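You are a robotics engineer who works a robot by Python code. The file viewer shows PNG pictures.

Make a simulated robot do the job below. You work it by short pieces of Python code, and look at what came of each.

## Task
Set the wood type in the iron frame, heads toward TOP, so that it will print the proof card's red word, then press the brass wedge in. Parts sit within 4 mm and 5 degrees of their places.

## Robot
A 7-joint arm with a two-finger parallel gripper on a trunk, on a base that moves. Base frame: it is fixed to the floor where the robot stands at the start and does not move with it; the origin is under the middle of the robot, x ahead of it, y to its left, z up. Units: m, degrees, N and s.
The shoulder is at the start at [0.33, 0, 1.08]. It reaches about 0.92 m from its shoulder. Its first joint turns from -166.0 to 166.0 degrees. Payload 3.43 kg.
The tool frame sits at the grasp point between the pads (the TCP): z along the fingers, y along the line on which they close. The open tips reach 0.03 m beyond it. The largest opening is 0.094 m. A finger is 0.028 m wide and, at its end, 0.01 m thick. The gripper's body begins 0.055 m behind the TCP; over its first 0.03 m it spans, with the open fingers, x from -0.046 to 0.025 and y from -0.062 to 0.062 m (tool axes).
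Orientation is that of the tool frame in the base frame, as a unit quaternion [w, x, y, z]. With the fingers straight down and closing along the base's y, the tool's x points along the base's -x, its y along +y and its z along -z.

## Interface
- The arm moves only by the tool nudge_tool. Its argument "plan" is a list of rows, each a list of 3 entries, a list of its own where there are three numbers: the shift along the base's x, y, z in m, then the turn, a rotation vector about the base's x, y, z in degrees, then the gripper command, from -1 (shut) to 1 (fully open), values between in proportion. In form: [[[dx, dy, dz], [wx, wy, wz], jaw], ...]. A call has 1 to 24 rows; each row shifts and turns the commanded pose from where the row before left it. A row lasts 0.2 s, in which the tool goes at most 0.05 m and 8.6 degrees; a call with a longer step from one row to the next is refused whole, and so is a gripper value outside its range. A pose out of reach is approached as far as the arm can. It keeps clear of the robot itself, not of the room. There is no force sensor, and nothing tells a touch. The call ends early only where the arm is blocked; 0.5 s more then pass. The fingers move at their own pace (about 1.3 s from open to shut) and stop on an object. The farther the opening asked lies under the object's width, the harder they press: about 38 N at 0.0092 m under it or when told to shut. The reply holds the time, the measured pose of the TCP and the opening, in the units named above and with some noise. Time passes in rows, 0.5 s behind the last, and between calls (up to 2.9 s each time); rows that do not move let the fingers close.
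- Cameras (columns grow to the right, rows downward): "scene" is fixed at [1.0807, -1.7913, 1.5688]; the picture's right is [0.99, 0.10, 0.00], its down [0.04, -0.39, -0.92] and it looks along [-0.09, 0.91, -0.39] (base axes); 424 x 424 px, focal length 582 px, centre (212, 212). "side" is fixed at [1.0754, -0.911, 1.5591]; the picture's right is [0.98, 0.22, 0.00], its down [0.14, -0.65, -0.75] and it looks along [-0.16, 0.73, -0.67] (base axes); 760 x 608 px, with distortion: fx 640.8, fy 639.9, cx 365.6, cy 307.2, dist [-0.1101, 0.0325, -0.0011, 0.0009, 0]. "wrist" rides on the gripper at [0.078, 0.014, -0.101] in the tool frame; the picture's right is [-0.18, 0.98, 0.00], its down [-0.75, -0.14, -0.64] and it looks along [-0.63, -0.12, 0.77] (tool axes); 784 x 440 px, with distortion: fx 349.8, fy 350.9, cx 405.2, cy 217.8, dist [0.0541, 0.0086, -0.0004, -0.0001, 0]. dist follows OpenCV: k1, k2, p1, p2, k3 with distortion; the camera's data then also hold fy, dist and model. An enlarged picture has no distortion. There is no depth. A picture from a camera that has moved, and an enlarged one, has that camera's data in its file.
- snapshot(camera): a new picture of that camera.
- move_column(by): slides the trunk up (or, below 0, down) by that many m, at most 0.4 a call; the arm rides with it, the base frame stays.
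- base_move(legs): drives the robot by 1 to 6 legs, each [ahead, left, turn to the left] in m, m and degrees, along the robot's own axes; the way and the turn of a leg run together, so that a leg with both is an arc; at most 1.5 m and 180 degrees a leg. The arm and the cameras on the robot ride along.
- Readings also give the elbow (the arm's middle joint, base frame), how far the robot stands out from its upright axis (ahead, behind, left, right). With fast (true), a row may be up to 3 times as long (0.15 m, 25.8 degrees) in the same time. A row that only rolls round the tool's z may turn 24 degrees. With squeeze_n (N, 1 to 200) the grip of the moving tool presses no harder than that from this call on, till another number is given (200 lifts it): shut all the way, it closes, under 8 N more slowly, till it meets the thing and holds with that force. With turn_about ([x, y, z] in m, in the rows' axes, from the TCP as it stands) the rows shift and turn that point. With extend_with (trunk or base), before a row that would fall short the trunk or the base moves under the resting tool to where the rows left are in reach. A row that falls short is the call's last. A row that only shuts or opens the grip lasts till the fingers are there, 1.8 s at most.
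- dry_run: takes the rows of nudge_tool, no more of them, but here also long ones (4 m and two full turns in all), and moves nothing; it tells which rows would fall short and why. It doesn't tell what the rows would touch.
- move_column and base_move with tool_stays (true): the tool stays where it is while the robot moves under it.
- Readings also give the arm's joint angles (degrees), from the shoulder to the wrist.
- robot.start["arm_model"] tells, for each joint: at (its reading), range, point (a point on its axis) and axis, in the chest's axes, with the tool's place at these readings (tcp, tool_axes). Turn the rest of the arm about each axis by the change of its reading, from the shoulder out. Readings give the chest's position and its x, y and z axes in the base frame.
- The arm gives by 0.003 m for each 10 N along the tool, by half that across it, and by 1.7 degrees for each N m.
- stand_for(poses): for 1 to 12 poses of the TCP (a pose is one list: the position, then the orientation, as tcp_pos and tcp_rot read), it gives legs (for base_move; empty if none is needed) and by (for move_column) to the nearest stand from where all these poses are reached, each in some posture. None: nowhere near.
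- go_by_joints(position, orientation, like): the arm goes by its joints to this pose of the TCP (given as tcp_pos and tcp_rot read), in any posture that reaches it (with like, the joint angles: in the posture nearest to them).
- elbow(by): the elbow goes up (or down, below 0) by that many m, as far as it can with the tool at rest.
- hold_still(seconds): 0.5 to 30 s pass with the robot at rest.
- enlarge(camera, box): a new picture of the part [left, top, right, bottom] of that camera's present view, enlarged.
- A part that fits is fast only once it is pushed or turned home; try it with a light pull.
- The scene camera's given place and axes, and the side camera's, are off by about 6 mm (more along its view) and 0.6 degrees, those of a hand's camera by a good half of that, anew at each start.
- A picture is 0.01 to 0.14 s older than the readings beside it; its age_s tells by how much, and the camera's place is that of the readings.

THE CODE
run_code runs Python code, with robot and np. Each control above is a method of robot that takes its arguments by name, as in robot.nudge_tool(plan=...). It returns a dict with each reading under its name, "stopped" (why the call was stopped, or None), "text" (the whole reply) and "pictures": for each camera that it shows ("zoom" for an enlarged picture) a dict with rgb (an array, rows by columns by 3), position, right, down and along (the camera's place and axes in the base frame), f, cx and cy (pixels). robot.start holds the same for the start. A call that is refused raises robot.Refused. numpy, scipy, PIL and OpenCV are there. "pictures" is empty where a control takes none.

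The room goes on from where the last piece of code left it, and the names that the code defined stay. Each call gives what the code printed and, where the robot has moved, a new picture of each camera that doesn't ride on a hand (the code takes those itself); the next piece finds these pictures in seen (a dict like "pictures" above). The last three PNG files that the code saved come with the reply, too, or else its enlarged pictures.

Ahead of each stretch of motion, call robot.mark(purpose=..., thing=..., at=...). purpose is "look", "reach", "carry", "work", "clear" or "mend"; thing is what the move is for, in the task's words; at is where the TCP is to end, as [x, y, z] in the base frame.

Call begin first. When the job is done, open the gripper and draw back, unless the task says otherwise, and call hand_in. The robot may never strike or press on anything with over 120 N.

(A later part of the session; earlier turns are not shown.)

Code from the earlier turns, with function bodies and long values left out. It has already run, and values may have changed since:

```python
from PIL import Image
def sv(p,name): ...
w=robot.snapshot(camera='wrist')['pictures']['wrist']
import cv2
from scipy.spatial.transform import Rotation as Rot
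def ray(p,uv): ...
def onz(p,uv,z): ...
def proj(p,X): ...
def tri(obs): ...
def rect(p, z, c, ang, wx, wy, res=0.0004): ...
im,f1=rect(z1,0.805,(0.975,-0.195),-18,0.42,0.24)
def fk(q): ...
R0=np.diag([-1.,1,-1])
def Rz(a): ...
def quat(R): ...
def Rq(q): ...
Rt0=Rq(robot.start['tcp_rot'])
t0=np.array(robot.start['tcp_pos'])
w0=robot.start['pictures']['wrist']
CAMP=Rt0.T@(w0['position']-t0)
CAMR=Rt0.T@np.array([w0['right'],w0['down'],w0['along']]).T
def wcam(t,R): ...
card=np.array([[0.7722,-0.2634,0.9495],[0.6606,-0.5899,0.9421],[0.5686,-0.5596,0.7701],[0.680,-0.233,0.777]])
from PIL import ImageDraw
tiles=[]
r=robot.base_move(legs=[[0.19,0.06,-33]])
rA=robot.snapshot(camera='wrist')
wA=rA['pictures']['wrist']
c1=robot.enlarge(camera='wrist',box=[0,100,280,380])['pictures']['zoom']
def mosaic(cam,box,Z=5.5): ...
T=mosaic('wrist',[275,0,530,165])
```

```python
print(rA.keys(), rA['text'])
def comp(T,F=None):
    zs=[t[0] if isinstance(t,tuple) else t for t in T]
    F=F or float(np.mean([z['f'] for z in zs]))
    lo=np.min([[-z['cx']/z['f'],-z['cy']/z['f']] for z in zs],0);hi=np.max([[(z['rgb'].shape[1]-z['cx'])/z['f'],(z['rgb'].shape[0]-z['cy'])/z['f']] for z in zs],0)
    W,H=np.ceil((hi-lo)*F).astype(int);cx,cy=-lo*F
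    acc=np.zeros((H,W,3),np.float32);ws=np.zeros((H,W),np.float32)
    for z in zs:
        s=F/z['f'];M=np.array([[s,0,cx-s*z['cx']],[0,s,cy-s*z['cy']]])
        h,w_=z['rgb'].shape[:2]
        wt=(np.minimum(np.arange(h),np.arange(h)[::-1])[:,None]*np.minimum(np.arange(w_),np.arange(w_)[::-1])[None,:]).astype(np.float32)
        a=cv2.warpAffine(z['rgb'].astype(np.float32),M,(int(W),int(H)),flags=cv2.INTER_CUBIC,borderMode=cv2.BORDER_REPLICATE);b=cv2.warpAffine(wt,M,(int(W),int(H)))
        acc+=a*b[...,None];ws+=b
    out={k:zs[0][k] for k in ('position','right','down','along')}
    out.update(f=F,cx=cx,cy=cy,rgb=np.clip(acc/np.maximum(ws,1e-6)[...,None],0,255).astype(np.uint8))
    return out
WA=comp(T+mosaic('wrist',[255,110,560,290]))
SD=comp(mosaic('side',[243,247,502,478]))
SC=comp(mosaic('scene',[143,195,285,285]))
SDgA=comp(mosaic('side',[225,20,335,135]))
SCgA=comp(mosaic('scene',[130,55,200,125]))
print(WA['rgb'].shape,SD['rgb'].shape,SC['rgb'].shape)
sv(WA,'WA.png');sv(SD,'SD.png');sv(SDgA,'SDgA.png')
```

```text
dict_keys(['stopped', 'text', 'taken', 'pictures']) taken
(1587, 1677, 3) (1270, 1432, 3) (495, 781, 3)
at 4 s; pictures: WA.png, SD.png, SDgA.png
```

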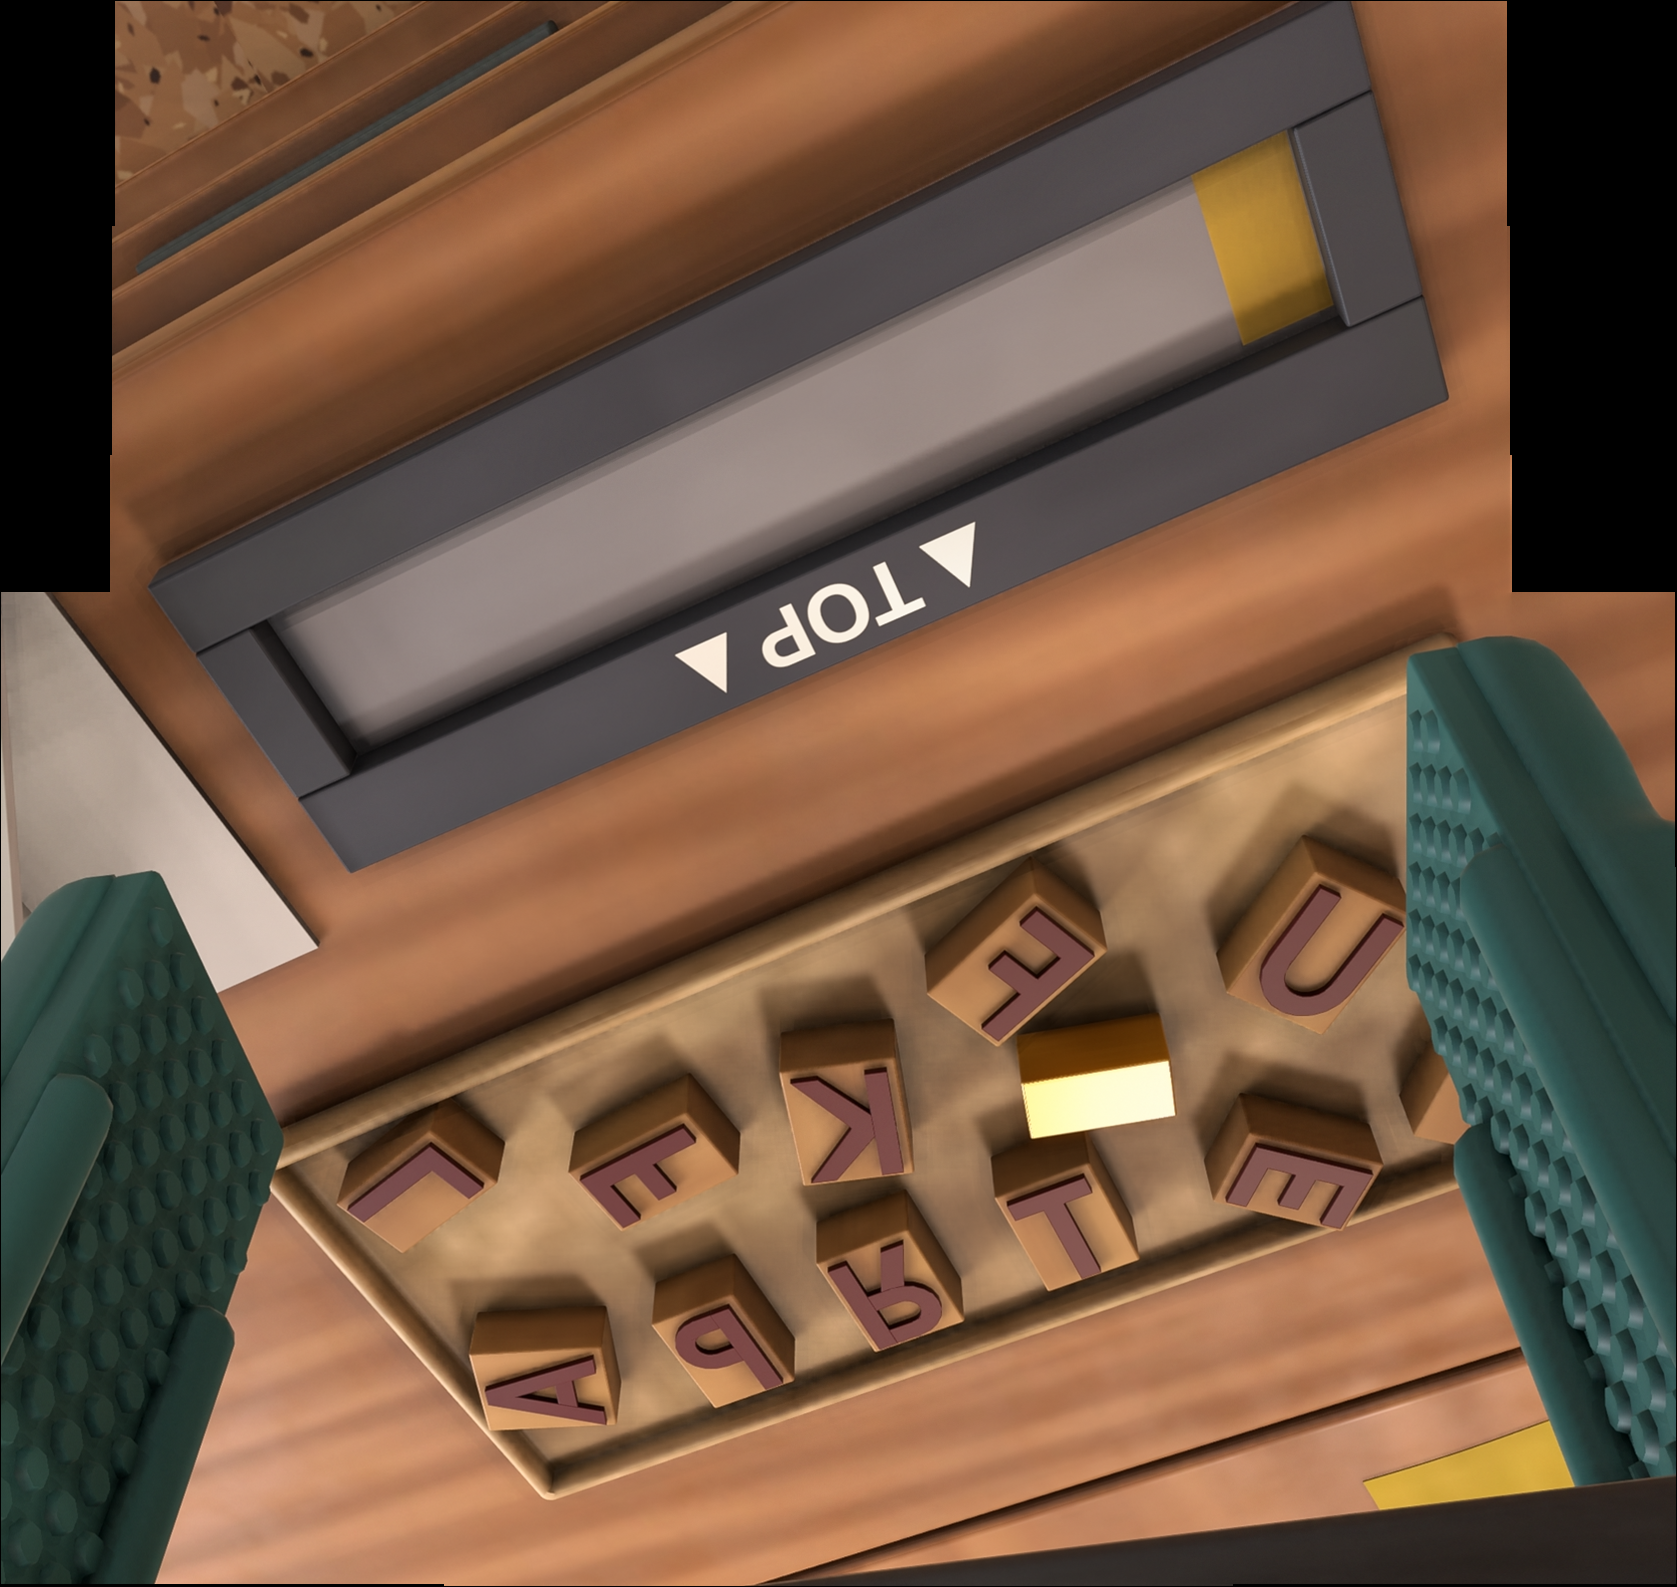

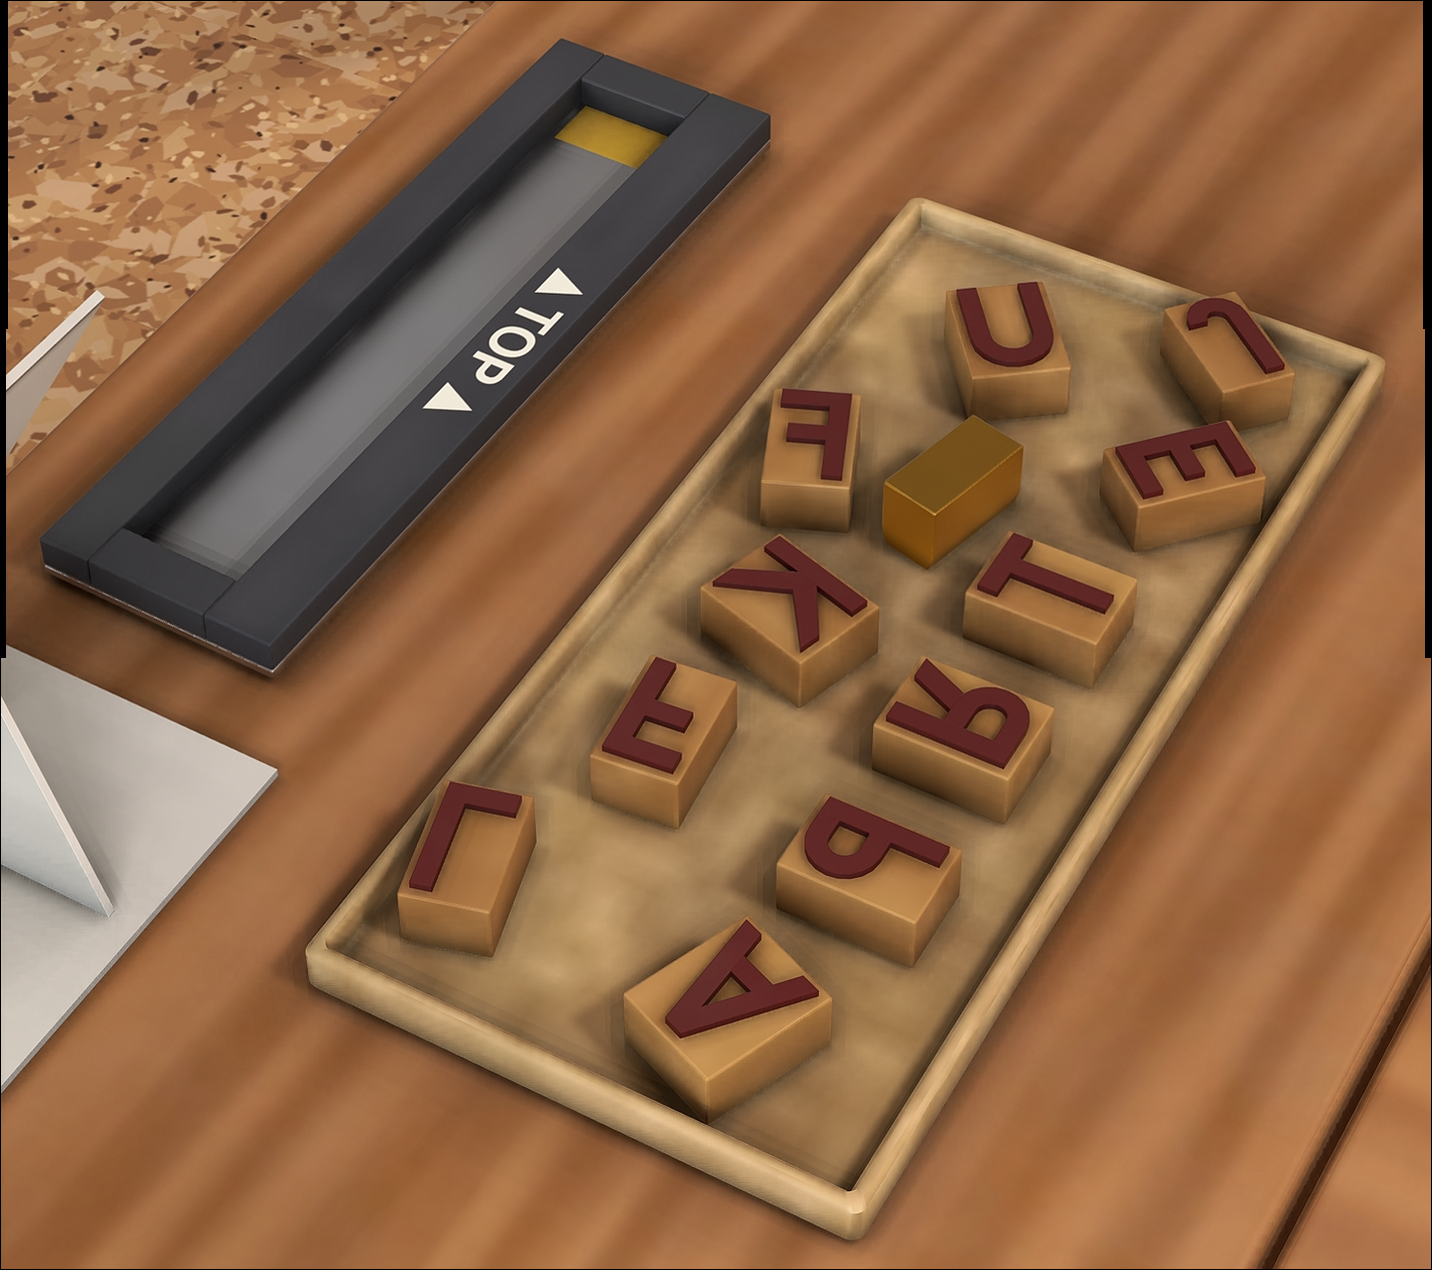

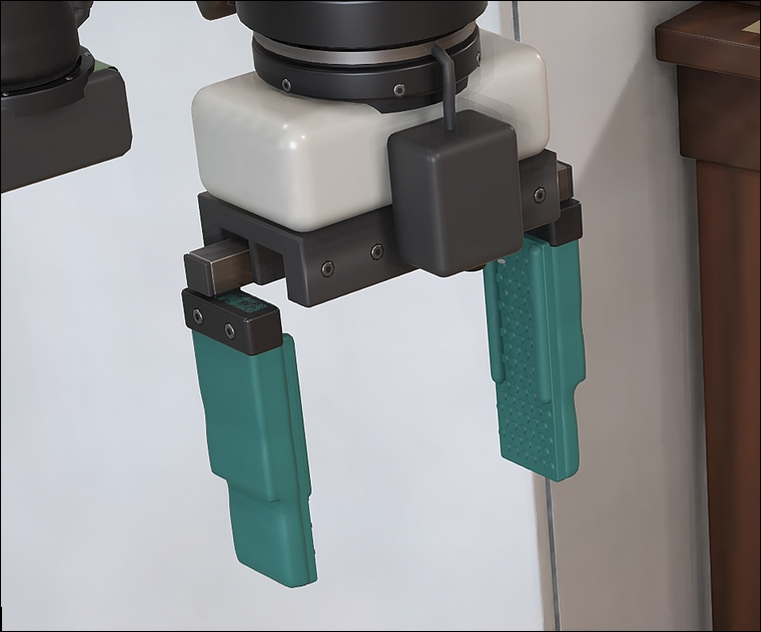

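```python
from scipy.optimize import least_squares
print(r['tcp_pos'],r['tcp_rot'])
CAMP0=np.array([0.078,0.014,-0.101])
# tool pose that belongs to a wrist picture (nominal mount)
def camR(p):
    M=np.array([p['right'],p['down'],p['along']]).T;U_,_,V_=np.linalg.svd(M);return U_@V_
for p,rr in ((w0,robot.start),(wA,r),(WA,r)):
    Rr=Rq(rr['tcp_rot']);print(Rr.T@(p['position']-rr['tcp_pos']),(Rr.T@camR(p)).T.ravel())
```

```text
[0.7426, 0.017, 1.1385] [0.0, 0.286, 0.958, 0.0]
[ 0.077   0.0148 -0.1003] [-0.1845  0.9828 -0.0004 -0.7532 -0.1417 -0.6423 -0.6313 -0.1182  0.7664]
[ 0.0759  0.0148 -0.102 ] [-0.1833  0.9831 -0.0013 -0.7548 -0.1416 -0.6405 -0.6298 -0.1164  0.768 ]
[ 0.0759  0.0148 -0.102 ] [-0.1833  0.9831 -0.0013 -0.7548 -0.1416 -0.6405 -0.6298 -0.1164  0.768 ]
at 4 s; pictures: none, as the robot has not moved
```

```python
CAMR0=R0.T@camR(w0)
def toolpose(p):
    R=camR(p)@CAMR0.T
    return p['position']-R@CAMP0,R
print(toolpose(w0)[0],toolpose(WA)[0])
def withpose(p,pos,M):
    q=dict(p);q.update(position=pos,right=M[:,0],down=M[:,1],along=M[:,2]);return q
def rv(v): return Rot.from_rotvec(np.radians(v)).as_matrix()
P={}  # name -> value
SIG={} # priors
def addp(k,v,s=None):
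    P[k]=np.array(v,float)
    if s is not None: SIG[k]=(P[k].copy(),np.array(s,float)*np.ones_like(P[k]))
addp('side',np.zeros(6),[.008]*3+[.6]*3);addp('scene',np.zeros(6),[.008]*3+[.6]*3);addp('wrist',np.zeros(6),[.0035]*3+[.35]*3)
def cam(p,kind,P=P,vid=None):
    d=P[kind]
    if kind=='wrist':
        t,R=toolpose(p)
        if vid and vid in P: t=t+P[vid][:3];R=rv(P[vid][3:])@R
        return withpose(p,t+R@(CAMP0+d[:3]),R@rv(d[3:])@CAMR0)
    return withpose(p,p['position']+d[:3],rv(d[3:])@camR(p))
def ax(h): a=np.radians(h);return np.array([np.cos(a),np.sin(a),0]),np.array([-np.sin(a),np.cos(a),0])
EZ=np.array([0,0,1.])
def boxpt(k,su,sv_,top,P=P):
    x,y,h,wd=P[k];u,v=ax(h)
    L,H=P['wdim'][:2] if k=='W' else P['pdim'][:2]
    if k=='W' and not top: wd=P['wdim'][2]
    return np.array([x,y,P['ztray'][0]+(H if top else 0)])+su*L/2*u+sv_*wd/2*v
def frpt(n,l,z,P=P):
    x,y,h,zt=P['frame'];u,v=ax(h);return np.array([x,y,zt+z])+n*u+l*v
addp('frame',[0.805,-0.088,-18.8,0.795]);addp('fdim',[0.022,0.133,0.018,0.024,0.016,0.012,0.022]) # half w, half len, near rail, top rail, end, depth, yellow
addp('tri',[0.026,0.040,0.033,-0.033,0.0075])
addp('ztray',[0.782]);addp('pdim',[0.042,0.02]);addp('wdim',[0.042,0.024,0.019])
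init={'J':(110,190,-35,.025),'E':(265,160,-128,.029),'T':(437,188,180,.029),'R':(588,186,0,.031),'P':(738,183,180,.03),'A':(892,205,-111,.038),'U':(185,345,130,.033),'F1':(385,420,114,.027),'K':(545,352,163,.033),'F2':(697,372,-84,.027),'L':(868,435,-73,.027),'W':(360,312,-103,.02)}
for k,(a,b,h,wd) in init.items(): c=f1((a,b))[0];addp(k,[c[0]+0.001,c[1],h-18,wd])
def FP(name,P=P):
    a,b,r1,r2,e,d,yl=P['fdim'];t=P['tri']
    D={'oNL':(-a-r1,b+e,0),'oTL':(a+r2,b+e,0),'oTR':(a+r2,-b-e,0),'oNR':(-a-r1,-b-e,0),'iNL':(-a,b,0),'iTL':(a,b,0),'iTR':(a,-b,0),'iNR':(-a,-b,0),
    'sNL':(-a,b+e,0),'sTL':(a,b+e,0),'sTR':(a,-b-e,0),'sNR':(-a,-b-e,0),'fNL':(-a,b,-d),'fTL':(a,b,-d),'fTR':(a,-b,-d),'fNR':(-a,-b,-d),'yN':(-a,b-yl,-d),'yT':(a,b-yl,-d),
    'La':(t[1],t[2],0),'Ll':(t[0],t[2]+t[4],0),'Lr':(t[0],t[2]-t[4],0),'Ra':(t[1],t[3],0),'Rl':(t[0],t[3]+t[4],0),'Rr':(t[0],t[3]-t[4],0)}
    return frpt(*D[name],P=P)
V={'SD':(SD,'side'),'WA':(WA,'wrist'),'SC':(SC,'scene'),'SDgA':(SDgA,'side')}
OBS=[] # (view, fn(P)->X, uv, sigma)
def addF(v,d,s=1.5):
    for k,uv in d.items(): OBS.append((v,(lambda P,k=k:FP(k,P)),np.array(uv,float),s*(0.6 if k[0] in 'LR' else 1.3),k))
def addB(v,k,top,bot,s=2):
    c=cam(*V[v],vid=v)
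    cs=[(a,b) for a in(1,-1) for b in (1,-1)]
    for lst,tp in ((top,1),(bot,0)):
        if not lst: continue
        q=proj(c,[boxpt(k,a,b,tp) for a,b in cs])
        for uv in lst:
            i=np.argmin(np.linalg.norm(q-uv,axis=1));a,b=cs[i]
            OBS.append((v,(lambda P,k=k,a=a,b=b,tp=tp:boxpt(k,a,b,tp,P)),np.array(uv,float),s*(1 if tp else 1.5),(k,a,b,tp)))
def solve(keys=None,extra=None,verbose=True):
    keys=keys or list(P);sz=[P[k].size for k in keys];x0=np.concatenate([P[k] for k in keys])
    def un(x):
        Q=dict(P);i=0
        for k,s in zip(keys,sz): Q[k]=x[i:i+s];i+=s
        return Q
    def res(x):
        Q=un(x);out=[]
        for v in V:
            ob=[o for o in OBS if o[0]==v]
            if not ob: continue
            c=cam(*V[v],P=Q,vid=v)
            out.append(((proj(c,[o[1](Q) for o in ob])-np.array([o[2] for o in ob]))/np.array([o[3] for o in ob])[:,None]).ravel())
        for k in keys:
            if k in SIG: out.append((Q[k]-SIG[k][0])/SIG[k][1])
        if extra: out.append(extra(Q))
        return np.concatenate(out)
    s=least_squares(res,x0,x_scale='jac',loss='soft_l1',f_scale=2,max_nfev=40)
    P.update(un(s.x));C=np.linalg.pinv(s.jac.T@s.jac,rcond=1e-16);sd_=np.sqrt(np.abs(np.diag(C)));i=0
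    if verbose:
        print('rms',np.sqrt(np.mean(s.fun**2)))
        for k,n in zip(keys,sz): print(k,P[k],'+-',sd_[i:i+n]);i+=n
addF('SD',dict(oNL=(562,39),oTL=(770,117),oTR=(273,646),oNR=(41,543),iNL=(583,80),iTL=(686,118),iTR=(234,581),iNR=(122,531),sNL=(604,55),sTL=(709,94),sTR=(204,614),sNR=(89,563),fNL=(585,106),yN=(555,138),Ll=(564,268),Lr=(534,292),La=(583,294),Rl=(447,383),Rr=(422,408),Ra=(472,410)))
addF('WA',dict(oNR=(150,587),oTR=(353,872),oTL=(1448,399),iNL=(1293,129),iTL=(1347,327),iTR=(352,774),iNR=(251,626),sNR=(197,654),sTR=(299,799),sNL=(1371,91),sTL=(1423,296),fTR=(358,752),yT=(1242,345),Ll=(975,522),Lr=(919,547),La=(969,587),Rl=(727,632),Rr=(675,656),Ra=(726,692)))
sdB={'U':([(945,284),(1046,281),(1069,369),(972,378)],[(1068,412),(974,421)]),
'J':([(1160,322),(1237,292),(1295,374),(1221,396)],[(1288,416),(1160,365)]),
'E':([(1103,450),(1230,420),(1266,477),(1139,507)],[(1135,551),(1261,520),(1100,492)]),
'F1':([(778,388),(860,390),(853,487),(762,484)],[(850,531),(761,526)]),
'W':([(973,415),(1023,446),(935,515),(883,483)],[(929,568),(882,533),(1020,497)]),
'K':([(779,537),(879,607),(801,661),(700,590)],[(799,706),(877,652),(701,634)]),
'F2':([(655,656),(738,680),(679,783),(591,757)],[(677,827),(591,799),(736,724)]),
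'L':([(447,781),(535,795),(491,912),(398,898)],[(492,956),(400,941),(535,838)]),
'A':([(745,918),(832,999),(708,1077),(624,994)],[(831,1044),(625,1038)]),
'T':([(1015,534),(1137,579),(1095,641),(965,595)],[(1091,686),(963,638),(1133,623)]),
'R':([(922,657),(1055,709),(1007,777),(873,727)],[(1004,822),(872,771),(1051,754)]),
'P':([(828,796),(962,851),(916,920),(777,863)],[(913,966),(777,907),(960,895)])}
for k,(a,b) in sdB.items(): addB('SD',k,a,b)
solve(verbose=False)
waB={'U':([(1311,866),(1225,994),(1322,1033)],[(1306,838),(1217,962)]),
'F1':([(1034,889),(1107,945),(998,1045),(927,990)],[(1030,860),(1100,915)]),
'W':([(1022,1084),(1168,1061),(1175,1113),(1031,1138)],[(1018,1034),(1160,1013)]),
'K':([(783,1072),(901,1060),(913,1172),(804,1185)],[(780,1027),(893,1019)]),
'F2':([(571,1178),(697,1117),(739,1170),(617,1232)],[(691,1074),(739,1132)]),
'L':([(338,1202),(498,1178),(402,1252)],[]),
'A':([(470,1349),(616,1424),(490,1429)],[(474,1311),(605,1306)]),
'E':([(1245,1135),(1382,1163),(1345,1229),(1212,1200)],[(1241,1094),(1374,1118)]),
'T':([(996,1182),(1092,1160),(1138,1259),(1049,1290)],[]),
'R':([(818,1259),(912,1226),(963,1320),(874,1352)],[]),
'P':([(654,1321),(742,1294),(794,1381),(716,1406)],[])}
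for k,(a,b) in waB.items(): addB('WA',k,a,b)
tA,RA=toolpose(WA)
addp('fing',[0.0135,0.03,0.0],[0.001,0.0007,0.001])
for uv,sx,sy in (((158,872),1,-1),((283,1140),-1,-1),((1408,655),1,1),((1407,980),-1,1)):
    OBS.append(('WA',(lambda P,sx=sx,sy=sy:tA+RA@np.array([sx*P['fing'][0],sy*(0.0471+P['fing'][2]),P['fing'][1]])),np.array(uv,float),6,'fing'))
for uv,sx,sy in (((562,481),-1,1),((501,457),1,1),((317,581),-1,-1)):
    OBS.append(('SDgA',(lambda P,sx=sx,sy=sy:tA+RA@np.array([sx*P['fing'][0],sy*(0.0471+P['fing'][2]),P['fing'][1]])),np.array(uv,float),4,'fing'))
solve()
for o in OBS:
    e=proj(cam(*V[o[0]],vid=o[0]),o[1](P))[0]-o[2]
    if np.linalg.norm(e)>2.2*o[3] or o[4]=='fing': print(o[0],o[4],e)
```

```text
[0.4516 0.3118 0.9986] [0.7449 0.0167 1.1395]
rms 14.694107851413621
side [ 0.0109  0.004  -0.006  -0.0608  1.1737 -0.2947] +- [0.0051 0.0068 0.0043 0.1338 0.1993 0.2244]
scene [ 0.  0. -0.  0. -0.  0.] +- [0.008 0.008 0.008 0.6   0.6   0.6  ]
wrist [ 0.0019  0.006  -0.0001  0.8364  0.2469  0.2161] +- [0.0009 0.0007 0.0015 0.2113 0.2683 0.2247]
frame [  0.7977  -0.0555 -19.1436   0.7713] +- [0.0013 0.0018 0.2174 0.003 ]
fdim [0.0225 0.1363 0.0195 0.0259 0.0168 0.0133 0.0221] +- [0.0002 0.001  0.0004 0.0004 0.0003 0.0007 0.0008]
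tri [ 0.0287  0.0433  0.0342 -0.0338  0.0075] +- [0.0003 0.0004 0.0003 0.0003 0.0001]
ztray [0.7443] +- [0.0034]
pdim [0.0443 0.0209] +- [0.0004 0.0004]
wdim [0.0441 0.0267 0.0197] +- [0.0009 0.0007 0.0014]
J [  1.0685  -0.015  -56.8352   0.0285] +- [0.0027 0.0025 0.9354 0.0008]
E [   1.0608   -0.0745 -148.8288    0.0287] +- [0.0027 0.0024 0.9301 0.0009]
T [  1.0252  -0.139  162.1392   0.0315] +- [0.0025 0.0024 0.8519 0.0009]
R [  1.0062  -0.1987 -17.4126   0.0322] +- [0.0024 0.0025 0.7122 0.0007]
P [  0.9877  -0.258  162.1873   0.0298] +- [0.0024 0.0027 0.6805 0.0007]
A [   0.9568   -0.3154 -130.2511    0.0375] +- [0.0024 0.003  0.6685 0.0007]
U [  0.9951  -0.025  101.099    0.0279] +- [0.0022 0.0024 1.2553 0.0012]
F1 [ 0.9386 -0.0849 96.1677  0.0284] +- [0.0019 0.0022 0.8212 0.0007]
K [  0.9448  -0.1594 145.2294   0.0341] +- [0.0021 0.0024 0.7406 0.0007]
F2 [   0.9176   -0.2158 -101.5978    0.0282] +- [0.002  0.0025 0.7415 0.0007]
L [  0.8712  -0.2769 -92.8854   0.0274] +- [0.002  0.0027 0.7368 0.0006]
W [   0.9873   -0.0959 -122.1796    0.0224] +- [0.0022 0.0022 0.8934 0.0008]
fing [0.0138 0.03   0.0005] +- [0.0003 0.0007 0.0005]
SD oTL [-0.1807 -4.2907]
SD yN [-4.8821  0.8612]
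SD Ll [-5.0724 -0.1084]
WA yT [4.4241 6.7576]
SD ('U', 1, 1, 1) [19.1325 10.0727]
SD ('U', 1, -1, 1) [-0.5496 12.7969]
SD ('U', -1, -1, 1) [-15.4858  11.6737]
SD ('U', -1, -1, 0) [-17.6602  14.2198]
SD ('U', -1, 1, 0) [-6.3093  5.4155]
SD ('J', -1, -1, 1) [ 0.2379 -6.8266]
SD ('E', 1, 1, 1) [ 4.5742 -0.3001]
SD ('F1', -1, 1, 1) [ 1.6497 -5.8672]
SD ('W', 1, -1, 0) [2.4323 9.249 ]
SD ('T', 1, -1, 1) [-4.5577 -3.1102]
WA ('U', -1, -1, 1) [ 10.2936 118.184 ]
WA ('U', -1, -1, 1) [96.2936 -9.816 ]
WA ('U', -1, -1, 1) [ -0.7064 -48.816 ]
WA ('U', -1, -1, 0) [  2.5855 107.2008]
WA ('U', -1, -1, 0) [ 91.5855 -16.7992]
WA ('F1', -1, -1, 1) [-2.3741 95.6669]
WA ('F1', -1, -1, 1) [-75.3741  39.6669]
WA ('F1', -1, -1, 1) [ 33.6259 -60.3331]
WA ('F1', -1, -1, 1) [104.6259  -5.3331]
WA ('F1', -1, -1, 0) [-3.0823 85.771 ]
WA ('F1', -1, -1, 0) [-73.0823  30.771 ]
WA ('W', 1, 1, 1) [36.544   0.5376]
WA ('W', 1, 1, 1) [-109.456    23.5376]
WA ('W', 1, 1, 1) [-116.456   -28.4624]
WA ('W', 1, 1, 1) [ 27.544  -53.4624]
WA ('W', 1, 1, 0) [33.2459 -4.3281]
WA ('W', 1, 1, 0) [-108.7541   16.6719]
WA ('K', -1, 1, 1) [46.0403 58.21  ]
WA ('K', -1, 1, 1) [-71.9597  70.21  ]
WA ('K', -1, 1, 1) [-83.9597 -41.79  ]
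WA ('K', -1, 1, 1) [ 25.0403 -54.79  ]
WA ('K', -1, 1, 0) [49.8543 62.7763]
WA ('K', -1, 1, 0) [-63.1457  70.7763]
WA ('F2', 1, 1, 1) [77.1054 -2.7772]
WA ('F2', 1, 1, 1) [-48.8946  58.2228]
WA ('F2', 1, 1, 1) [-90.8946   5.2228]
WA ('F2', 1, 1, 1) [ 31.1054 -56.7772]
WA ('F2', 1, 1, 0) [-37.4998  60.4519]
WA ('F2', 1, 1, 0) [-85.4998   2.4519]
WA ('L', 1, 1, 1) [86.0328 -4.244 ]
WA ('L', 1, 1, 1) [-73.9672  19.756 ]
WA ('L', 1, 1, 1) [ 22.0328 -54.244 ]
WA ('A', 1, 1, 1) [38.7737 32.6626]
WA ('A', 1, 1, 1) [-107.2263  -42.3374]
WA ('A', 1, 1, 1) [ 18.7737 -47.3374]
WA ('A', 1, 1, 0) [42.928  28.6659]
WA ('A', 1, 1, 0) [-88.072   33.6659]
WA ('E', 1, 1, 1) [-1.0846 18.895 ]
WA ('E', 1, 1, 1) [-138.0846   -9.105 ]
WA ('E', 1, 1, 1) [-101.0846  -75.105 ]
WA ('E', 1, 1, 1) [ 31.9154 -46.105 ]
WA ('E', 1, 1, 0) [-6.9661 19.0931]
WA ('E', 1, 1, 0) [-139.9661   -4.9069]
WA ('T', -1, 1, 1) [76.6071 61.0521]
WA ('T', -1, 1, 1) [-19.3929  83.0521]
WA ('T', -1, 1, 1) [-65.3929 -15.9479]
WA ('T', -1, 1, 1) [ 23.6071 -46.9479]
WA ('R', 1, -1, 1) [79.9074 45.3574]
WA ('R', 1, -1, 1) [-14.0926  78.3574]
WA ('R', 1, -1, 1) [-65.0926 -15.6426]
WA ('R', 1, -1, 1) [ 23.9074 -47.6426]
WA ('P', -1, 1, 1) [83.537  39.5733]
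WA ('P', -1, 1, 1) [-4.463  66.5733]
WA ('P', -1, 1, 1) [-56.463  -20.4267]
WA ('P', -1, 1, 1) [ 21.537  -45.4267]
WA fing [-1.4667 -3.7117]
WA fing [2.022  1.6228]
WA fing [-0.0417  3.9245]
WA fing [ 1.1121 -2.5034]
SDgA fing [-3.1172  0.1495]
SDgA fing [ 0.9043 -0.984 ]
SDgA fing [1.8407 0.6267]
at 4 s; pictures: none, as the robot has not moved
```

```python
import itertools
def addB(v,k,top,bot,s=2):
    c=cam(*V[v],vid=v)
    cs=[(a,b) for a in(1,-1) for b in (1,-1)]
    qt=proj(c,[boxpt(k,a,b,1) for a,b in cs]);qb=proj(c,[boxpt(k,a,b,0) for a,b in cs])
    top=np.array(top,float);best=None
    for pm in itertools.permutations(range(4),len(top)):
        e=top-qt[list(pm)];m=e.mean(0);cost=np.sum((e-m)**2)+0.02*m@m
        if best is None or cost<best[0]: best=(cost,pm,m)
    for uv,i in zip(top,best[1]):
        a,b=cs[i];OBS.append((v,(lambda P,k=k,a=a,b=b:boxpt(k,a,b,1,P)),np.array(uv,float),s,(k,a,b,1)))
    for uv in bot:
        i=np.argmin(np.linalg.norm(qb+best[2]-uv,axis=1));a,b=cs[i]
        OBS.append((v,(lambda P,k=k,a=a,b=b:boxpt(k,a,b,0,P)),np.array(uv,float),s*1.5,(k,a,b,0)))
OBS[:]=[o for o in OBS if not isinstance(o[4],tuple)]
P['U'][2:]=[112,0.033]
for k,(a,b) in sdB.items(): addB('SD',k,a,b)
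solve(extra=lambda Q:np.array([(Q['ztray'][0]-(Q['frame'][3]-0.012))/0.0005]),verbose=False)
for k,(a,b) in waB.items(): addB('WA',k,a,b)
solve()
def rep(th=2.2):
  for o in OBS:
    e=proj(cam(*V[o[0]],vid=o[0]),o[1](P))[0]-o[2]
    if np.linalg.norm(e)>th*o[3]: print(o[0],o[4],e)
rep()
```

```text
rms 1.0552250947836548
side [ 0.0088  0.0056 -0.0052 -0.0149  0.7701 -0.2146] +- [0.0046 0.007  0.0039 0.1031 0.1407 0.2082]
scene [ 0. -0.  0.  0.  0. -0.] +- [0.008 0.008 0.008 0.6   0.6   0.6  ]
wrist [ 0.0025  0.0047 -0.001   0.3313  0.2065  0.0836] +- [0.0008 0.0006 0.0014 0.1214 0.1543 0.2082]
frame [  0.7997  -0.0529 -19.103    0.7704] +- [0.001  0.0011 0.2101 0.0029]
fdim [0.0225 0.1366 0.0195 0.0259 0.0169 0.0135 0.0221] +- [0.0002 0.001  0.0005 0.0004 0.0003 0.0007 0.0008]
tri [ 0.0288  0.0434  0.0341 -0.0341  0.0075] +- [0.0003 0.0004 0.0003 0.0003 0.0001]
ztray [0.7589] +- [0.003]
pdim [0.0442 0.0193] +- [0.0004 0.0003]
wdim [0.043  0.0254 0.0195] +- [0.0005 0.0005 0.0011]
J [  1.0709  -0.026  -56.9628   0.0281] +- [0.0026 0.0017 0.9468 0.0008]
E [   1.0627   -0.0856 -149.099     0.0279] +- [0.0026 0.0017 0.5964 0.0006]
T [  1.0283  -0.1483 161.4767   0.0311] +- [0.0024 0.0019 0.6341 0.0006]
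R [  1.01    -0.2074 -18.124    0.0322] +- [0.0023 0.0022 0.5909 0.0006]
P [  0.9919  -0.266  161.6687   0.0298] +- [0.0023 0.0025 0.584  0.0006]
A [   0.9616   -0.323  -129.7025    0.0374] +- [0.0022 0.0028 0.5345 0.0006]
U [  0.9981  -0.0328 110.346    0.0333] +- [0.0021 0.0014 0.6574 0.0006]
F1 [ 0.9433 -0.0976 95.9552  0.0283] +- [0.0018 0.0015 0.5631 0.0005]
K [  0.95    -0.1698 144.7611   0.034 ] +- [0.0019 0.0018 0.5382 0.0005]
F2 [   0.9231   -0.2264 -101.9444    0.0267] +- [0.0018 0.0021 0.6339 0.0005]
L [  0.8773  -0.2854 -92.2004   0.0269] +- [0.0017 0.0025 0.6225 0.0005]
W [   0.9912   -0.1071 -122.2175    0.0207] +- [0.0021 0.0016 0.6192 0.0006]
fing [0.0139 0.03   0.0007] +- [0.0003 0.0007 0.0005]
SD oNR [-0.0614 -4.4606]
SD yN [-4.5413  0.8579]
SD Ll [-4.9795  0.2846]
WA yT [4.164  5.8661]
SD ('U', 1, 1, 1) [1.1007 7.763 ]
SD ('J', -1, -1, 1) [ 0.1108 -7.7949]
SD ('J', -1, -1, 0) [-4.3645 -8.2471]
SD ('W', 1, -1, 0) [2.2133 6.9427]
SD ('A', 1, 1, 1) [-1.4765  4.7539]
SD ('T', 1, -1, 1) [-4.4177 -4.7374]
WA ('U', 1, 1, 1) [3.978  4.3801]
WA ('U', -1, 1, 0) [-1.761  -7.1868]
WA ('K', 1, -1, 1) [-6.0651 -3.1443]
WA ('F2', 1, -1, 1) [ 0.492  -4.8391]
WA ('F2', -1, -1, 1) [-7.4108 -3.5611]
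WA ('F2', 1, 1, 1) [ 5.1315 -3.2606]
WA ('E', -1, -1, 0) [-4.8398  6.4795]
WA ('T', 1, 1, 1) [ 0.4837 12.541 ]
WA ('P', 1, -1, 1) [-7.3513 -0.503 ]
at 4 s; pictures: none, as the robot has not moved
```

```python
def Ryaw(y): return Rz(y)@R0
def yaw_of(R): return np.degrees(np.arctan2(R[1,1],R[0,1]))-90
def jaw(g): return float(np.clip(g/0.094*2-1,-1,1))
def here():
    p=robot.snapshot(camera='wrist')['pictures']['wrist'];t,R=toolpose(p);return t,R,p
def rows_from(ts,Rs,js):
    return [[(ts[i+1]-ts[i]).tolist(),Rot.from_matrix(Rs[i+1]@Rs[i].T).as_rotvec(degrees=True).tolist(),float(js[i+1])] for i in range(len(ts)-1)]
def trap(n,a=0.25):
    # eased progress 0..1 in n steps
    s=(np.arange(n)+0.5)/n;v=np.minimum(1,np.minimum(s,1-s)/a);return np.r_[0,np.cumsum(v)/v.sum()]
def line(t0,R0_,t1,y1,j0,j1,y0=None,n=None,vmax=0.04,wmax=8.2):
    y0=yaw_of(R0_) if y0 is None else y0
    tilt=Rot.from_matrix(R0_@Ryaw(y0).T).as_rotvec(degrees=True)
    t0=np.array(t0,float);t1=np.array(t1,float)
    m=n or 1
    while True:
        s=trap(m);ds=np.diff(s).max()
        if n or (ds*np.linalg.norm(t1-t0)<=vmax and ds*abs(y1-y0)<=wmax): break
        m+=1
    return rows_from([t0+(t1-t0)*x for x in s],[rv(tilt*(1-x))@Ryaw(y0+(y1-y0)*x) for x in s],[j0+(j1-j0)*x for x in s])
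t,R,_=here();print(t,yaw_of(R))
ZT=P['ztray'][0]+P['pdim'][1]
tgt=np.r_[P['J'][:2],ZT+0.03+0.045];yJ=P['J'][2]-90
rows=line(t,R,tgt,yJ,1,jaw(0.062));print(len(rows),tgt,yJ)
print(robot.dry_run(plan=rows)['text'])
for s in (0.4,0.5,0.6,0.7,1):
    c=wcam(t+(tgt-t)*s,Ryaw(yaw_of(R)+(yJ-yaw_of(R))*s))
    print(s,proj(c,[FP(k) for k in ('iNL','iTL','iTR','iNR')]+[boxpt(k,0,0,1) for k in ('J','U','L','A','E','W')]).round(0).tolist())
```

```text
[0.7449 0.0167 1.1395] -33.171439310231534
19 [ 1.0709 -0.026   0.8532] -146.9627556480982
every row is in reach
0.4 [[335.0, -102.0], [393.0, -72.0], [325.0, 199.0], [288.0, 189.0], [615.0, 65.0], [533.0, 73.0], [404.0, 257.0], [460.0, 275.0], [583.0, 126.0], [511.0, 147.0]]
0.5 [[261.0, -77.0], [327.0, -62.0], [328.0, 225.0], [290.0, 221.0], [611.0, 27.0], [515.0, 57.0], [421.0, 270.0], [485.0, 281.0], [587.0, 102.0], [508.0, 141.0]]
0.6 [[196.0, -20.0], [262.0, -21.0], [335.0, 255.0], [298.0, 256.0], [588.0, -2.0], [486.0, 54.0], [440.0, 287.0], [512.0, 288.0], [581.0, 85.0], [499.0, 142.0]]
0.7 [[153.0, 60.0], [211.0, 45.0], [349.0, 287.0], [314.0, 293.0], [548.0, -11.0], [449.0, 69.0], [462.0, 305.0], [540.0, 298.0], [563.0, 80.0], [486.0, 155.0]]
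1 [[179.0, 318.0], [200.0, 292.0], [439.0, 392.0], [412.0, 405.0], [404.0, 118.0], [372.0, 219.0], [568.0, 376.0], [667.0, 344.0], [494.0, 167.0], [468.0, 263.0]]
at 4 s; pictures: scene, side
```

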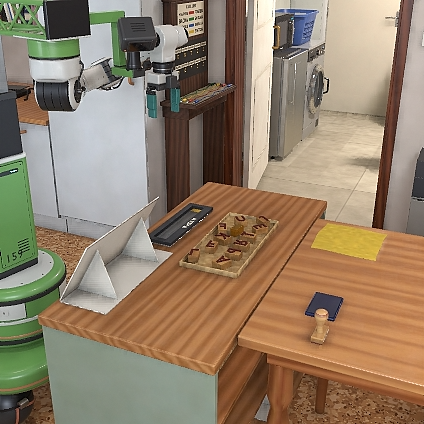

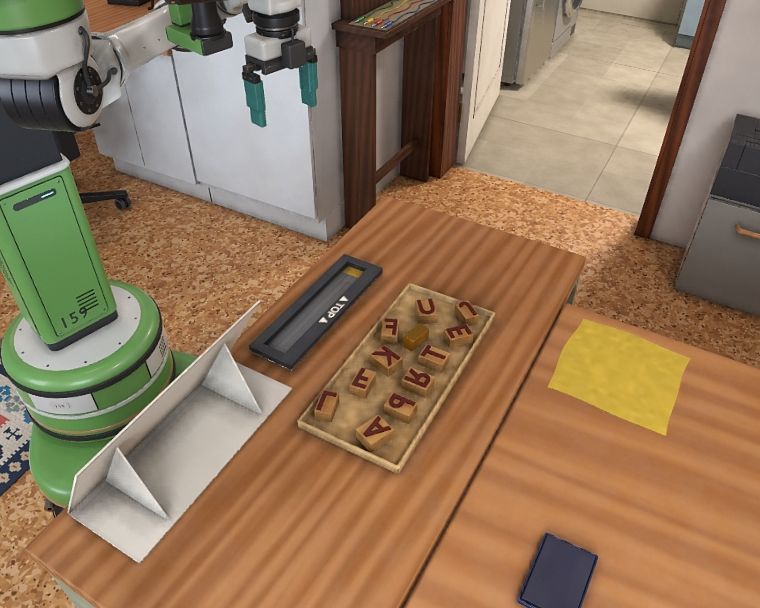

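```python
robot.mark(purpose='reach',thing='wood type J',at=[1.071,-0.026,0.802])
s=0.68;y0=yaw_of(R)
r=robot.nudge_tool(plan=line(t,R,t+(tgt-t)*s,y0+(yJ-y0)*s,1,1));print(r['text'])
tB,RB,wB=here();print(tB,yaw_of(RB),'aim',t+(tgt-t)*s,y0+(yJ-y0)*s,RB[:,2])
WB=comp(mosaic('wrist',[110,0,620,320],Z=3.5));print(WB['rgb'].shape);sv(WB,'WB.png')
SDgB=comp(mosaic('side',[330,80,490,240]));sv(SDgB,'SDgB.png')
```

```text
time: 7.5
tcp_pos: [0.9663, -0.012, 0.944]
tcp_rot: [-0.001, 0.822, 0.569, -0.001]
finger_gap: 0.0942
joint angles: [-96.9, 80.9, 90.4, 85.2, -81.0, -89.1, 89.0]
elbow: [0.6697, 0.132, 1.1598]
joints allow a turn about the tool's z of: [80.0, -270.0]
trunk travel left (down, up): [-0.412, 0.198]
robot x, y, heading: [0.1947, 0.0046, -32.9]
stands out: [0.714, 0.45, 0.513, 0.332]
chest position: [0.4733, -0.1775, 1.2207]
chest axes: [[0.8364, -0.5481, -0.0001], [0.5481, 0.8364, -0.0002], [0.0002, 0.0001, 1.0]]
[ 0.9665 -0.0119  0.9439] -110.71303903745046 aim [ 0.9666 -0.0123  0.9448] -110.54953441998087 [-0.0045 -0.0002 -1.    ]
(1123, 1772, 3)
at 7 s; pictures: scene, side, WB.png, SDgB.png
```

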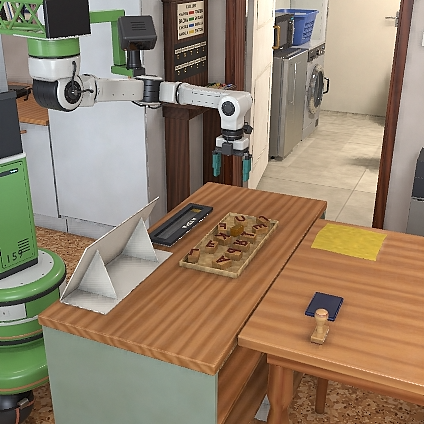

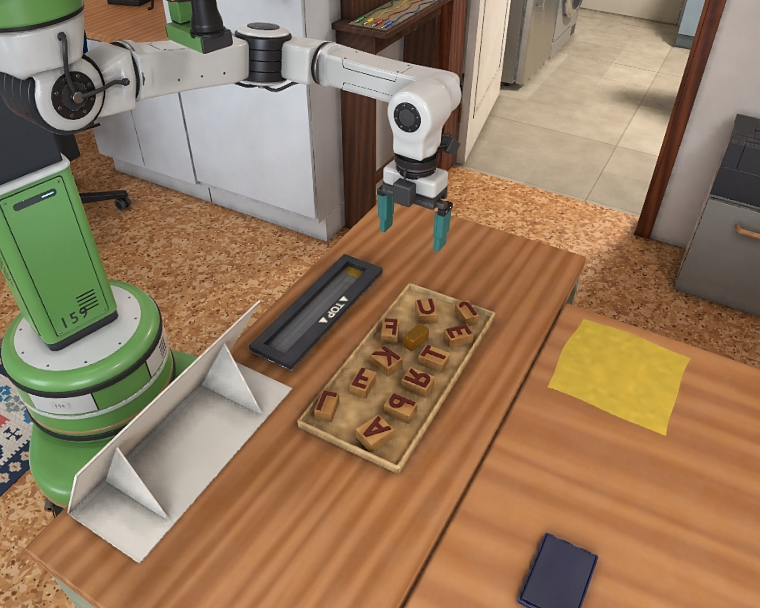

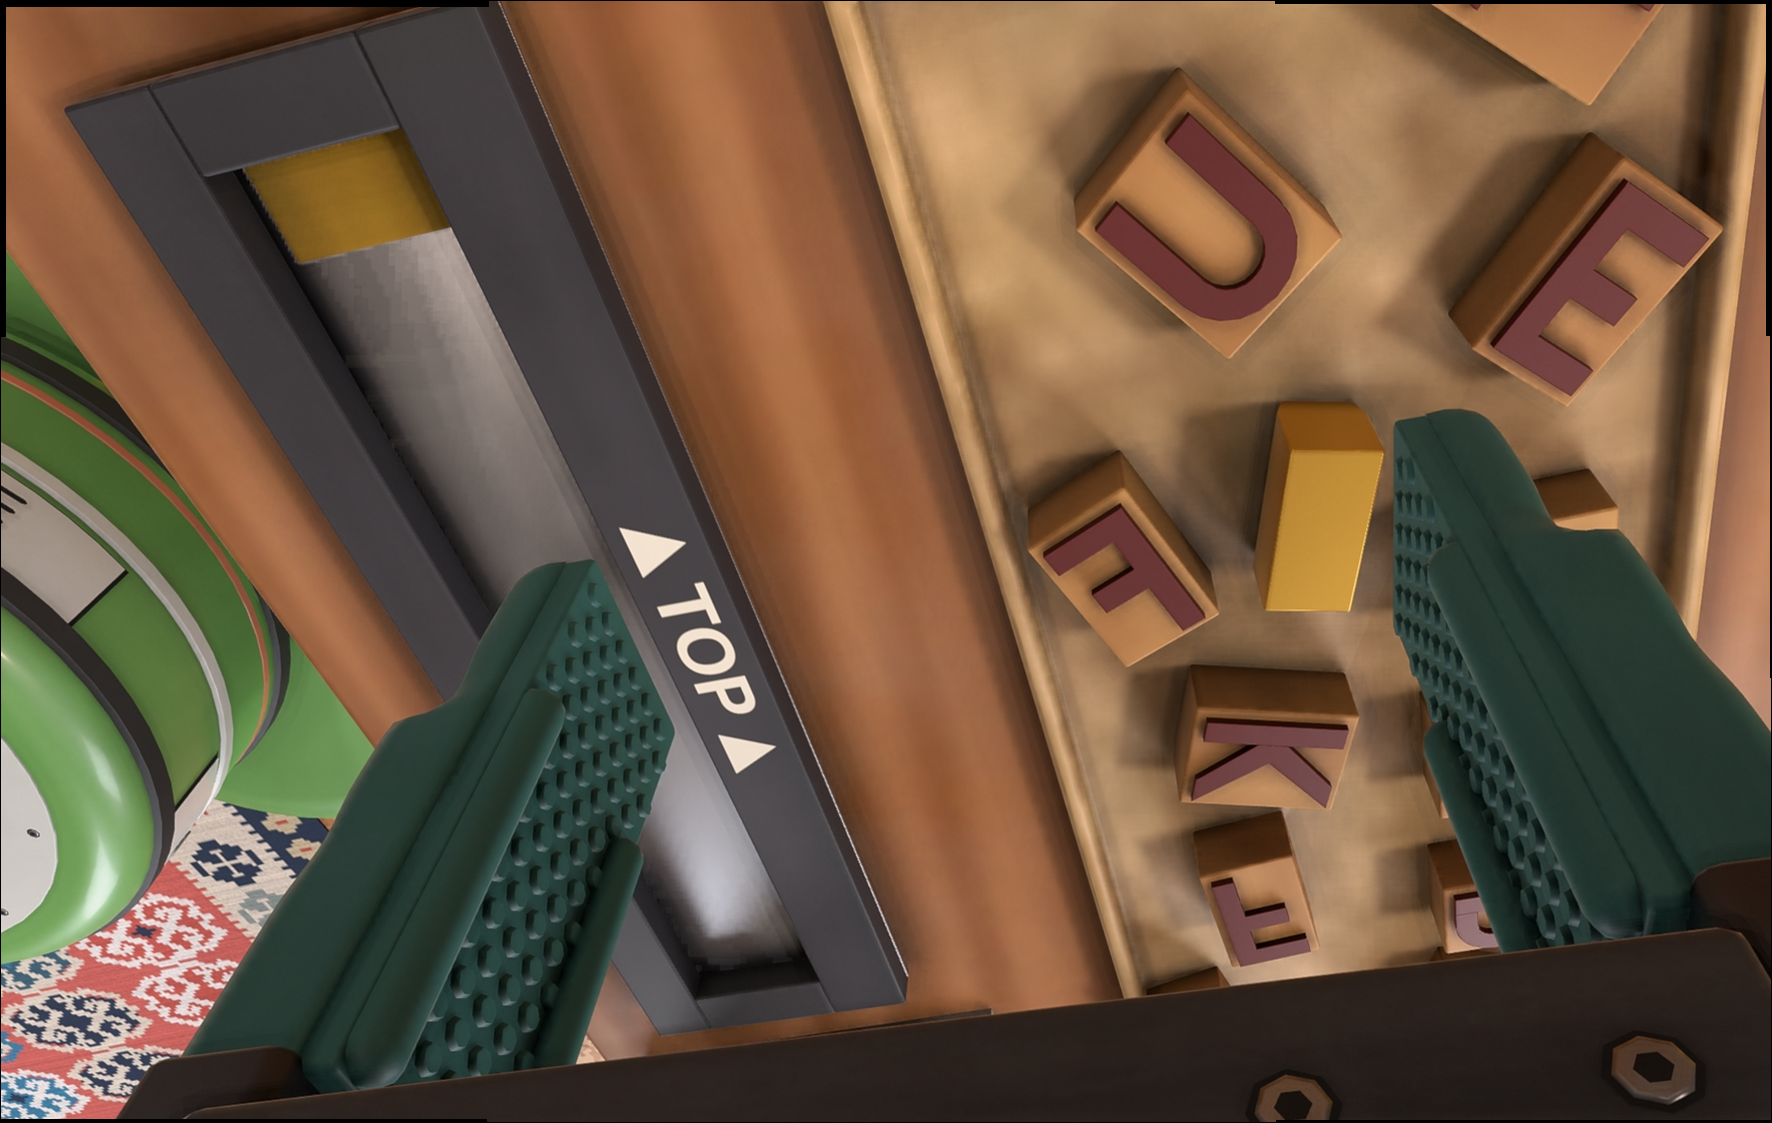

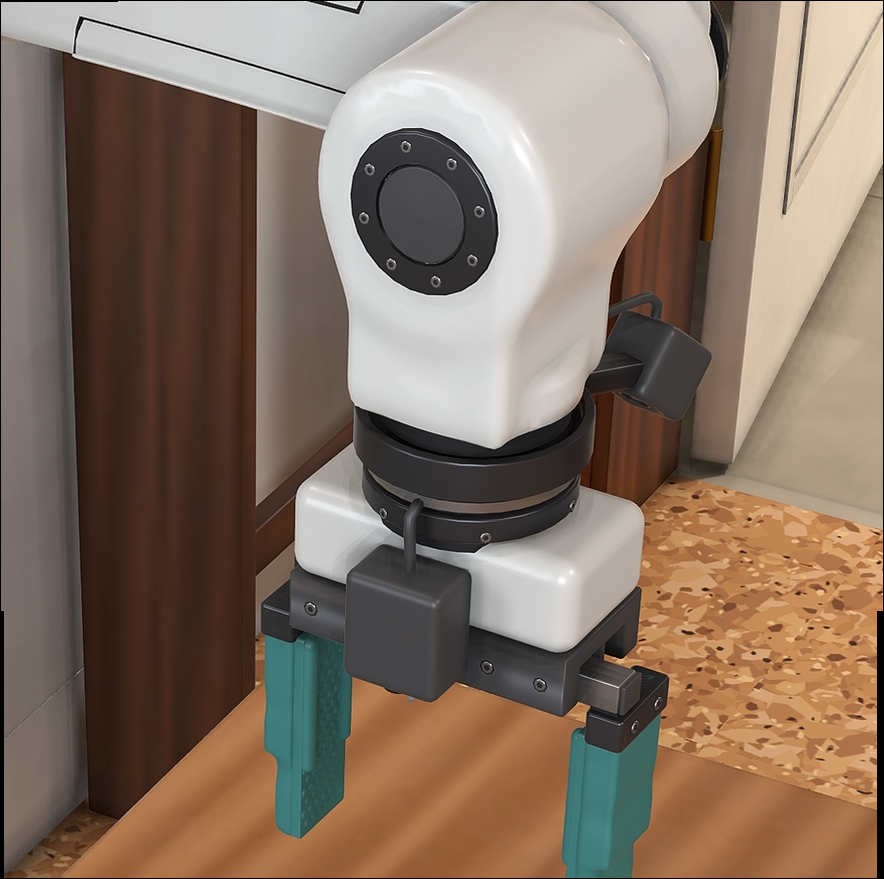

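```python
WBs=comp(mosaic('wrist',[150,280,615,380],Z=3.0));sv(WBs,'WBs.png')
SDgB=comp(mosaic('side',[355,130,475,260]));sv(SDgB,'SDgB.png')
SCgB=comp(mosaic('scene',[195,120,272,197]));sv(SCgB,'SCgB.png')
V['WB']=(WB,'wrist')
addF('WB',dict(oNL=(65,109),sNL=(149,88),sTL=(355,33),iNL=(203,177),iTL=(400,129),iNR=(697,999),iTR=(819,982),sNR=(709,1026),sTR=(834,1011),oTR=(904,1001),oNR=(663,1035),Ll=(619,528),La=(686,543),Lr=(644,577),Rl=(718,735),Ra=(776,746),Rr=(739,773)))
wbB={'U':([(1189,97),(1341,236),(1228,358),(1078,230)],[(1178,68),(1075,203)]),
'E':([(1623,163),(1722,229),(1569,405),(1472,347)],[(1591,133),(1449,315)]),
'F1':([(1122,486),(1219,614),(1128,666),(1029,550)],[(1120,451),(1029,511)]),
'W':([(1291,451),(1383,451),(1350,611),(1266,610)],[(1280,404),(1354,403)]),
'K':([(1196,708),(1358,715),(1332,808),(1182,802)],[(1190,665),(1344,673)]),
'F2':([(1203,876),(1293,858),(1319,950),(1232,966)],[(1194,830),(1281,813)])}
for k,(a,b) in wbB.items(): addB('WB',k,a,b)
solve();rep(3)
```

```text
rms 1.029335519453722
side [ 0.0132  0.0025  0.0004 -0.1321  0.5603 -0.0139] +- [0.0031 0.0017 0.002  0.0939 0.1132 0.1426]
scene [-0. -0. -0. -0.  0. -0.] +- [0.008 0.008 0.008 0.6   0.6   0.6  ]
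wrist [ 0.0034  0.0039 -0.0013  0.1732  0.0238 -0.1962] +- [0.0005 0.0003 0.0009 0.076  0.0528 0.1191]
frame [  0.8021  -0.0529 -18.9129   0.7681] +- [0.0003 0.0003 0.1386 0.0009]
fdim [0.0228 0.1373 0.0195 0.0259 0.0171 0.0138 0.0223] +- [0.0001 0.0002 0.0003 0.0004 0.0002 0.0007 0.0008]
tri [ 0.0289  0.0436  0.0341 -0.0345  0.0075] +- [0.0002 0.0002 0.0001 0.0002 0.0001]
ztray [0.757] +- [0.001]
pdim [0.0442 0.0196] +- [0.0001 0.0002]
wdim [0.0433 0.0257 0.0188] +- [0.0003 0.0004 0.0008]
J [  1.0749  -0.0247 -56.5634   0.0283] +- [0.0005 0.0008 0.9336 0.0008]
E [   1.067    -0.0849 -149.3957    0.028 ] +- [0.0003 0.0004 0.3871 0.0004]
T [  1.0326  -0.148  161.8142   0.0313] +- [0.0004 0.0004 0.607  0.0005]
R [  1.0142  -0.2075 -17.8101   0.0324] +- [0.0004 0.0004 0.5694 0.0005]
P [  0.9962  -0.2665 161.987    0.03  ] +- [0.0005 0.0005 0.563  0.0005]
A [   0.9659   -0.3239 -129.4544    0.0376] +- [0.0006 0.0005 0.5061 0.0005]
U [  1.0017  -0.0321 110.4422   0.0333] +- [0.0003 0.0003 0.3598 0.0003]
F1 [ 0.9469 -0.0976 95.9328  0.0283] +- [0.0002 0.0003 0.4037 0.0003]
K [  0.9536  -0.1699 145.5375   0.0343] +- [0.0003 0.0003 0.4138 0.0004]
F2 [   0.9266   -0.227  -102.1748    0.0273] +- [0.0004 0.0004 0.4937 0.0004]
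L [  0.8809  -0.2865 -92.0152   0.0271] +- [0.0006 0.0005 0.6097 0.0005]
W [   0.9949   -0.1066 -121.6737    0.0209] +- [0.0003 0.0003 0.4208 0.0004]
fing [0.014  0.0301 0.0009] +- [0.0003 0.0007 0.0003]
SD Ll [-5.3625  0.4852]
WA yT [4.1875 6.5035]
SD ('U', 1, 1, 1) [1.9122 7.6495]
SD ('J', -1, -1, 1) [ 0.1289 -7.6069]
SD ('J', -1, -1, 0) [-4.5837 -7.7762]
SD ('T', 1, -1, 1) [-3.9684 -4.6166]
WA ('U', 1, 1, 1) [4.1799 5.9983]
WA ('K', 1, -1, 1) [-6.7088 -3.2142]
WA ('F2', -1, -1, 1) [-8.1627 -3.4763]
WA ('T', 1, 1, 1) [ 0.5652 12.9718]
WA ('P', 1, -1, 1) [-7.3309 -0.4159]
WB ('U', 1, -1, 1) [-2.0043 -5.8377]
at 7 s; pictures: WBs.png, SDgB.png, SCgB.png
```

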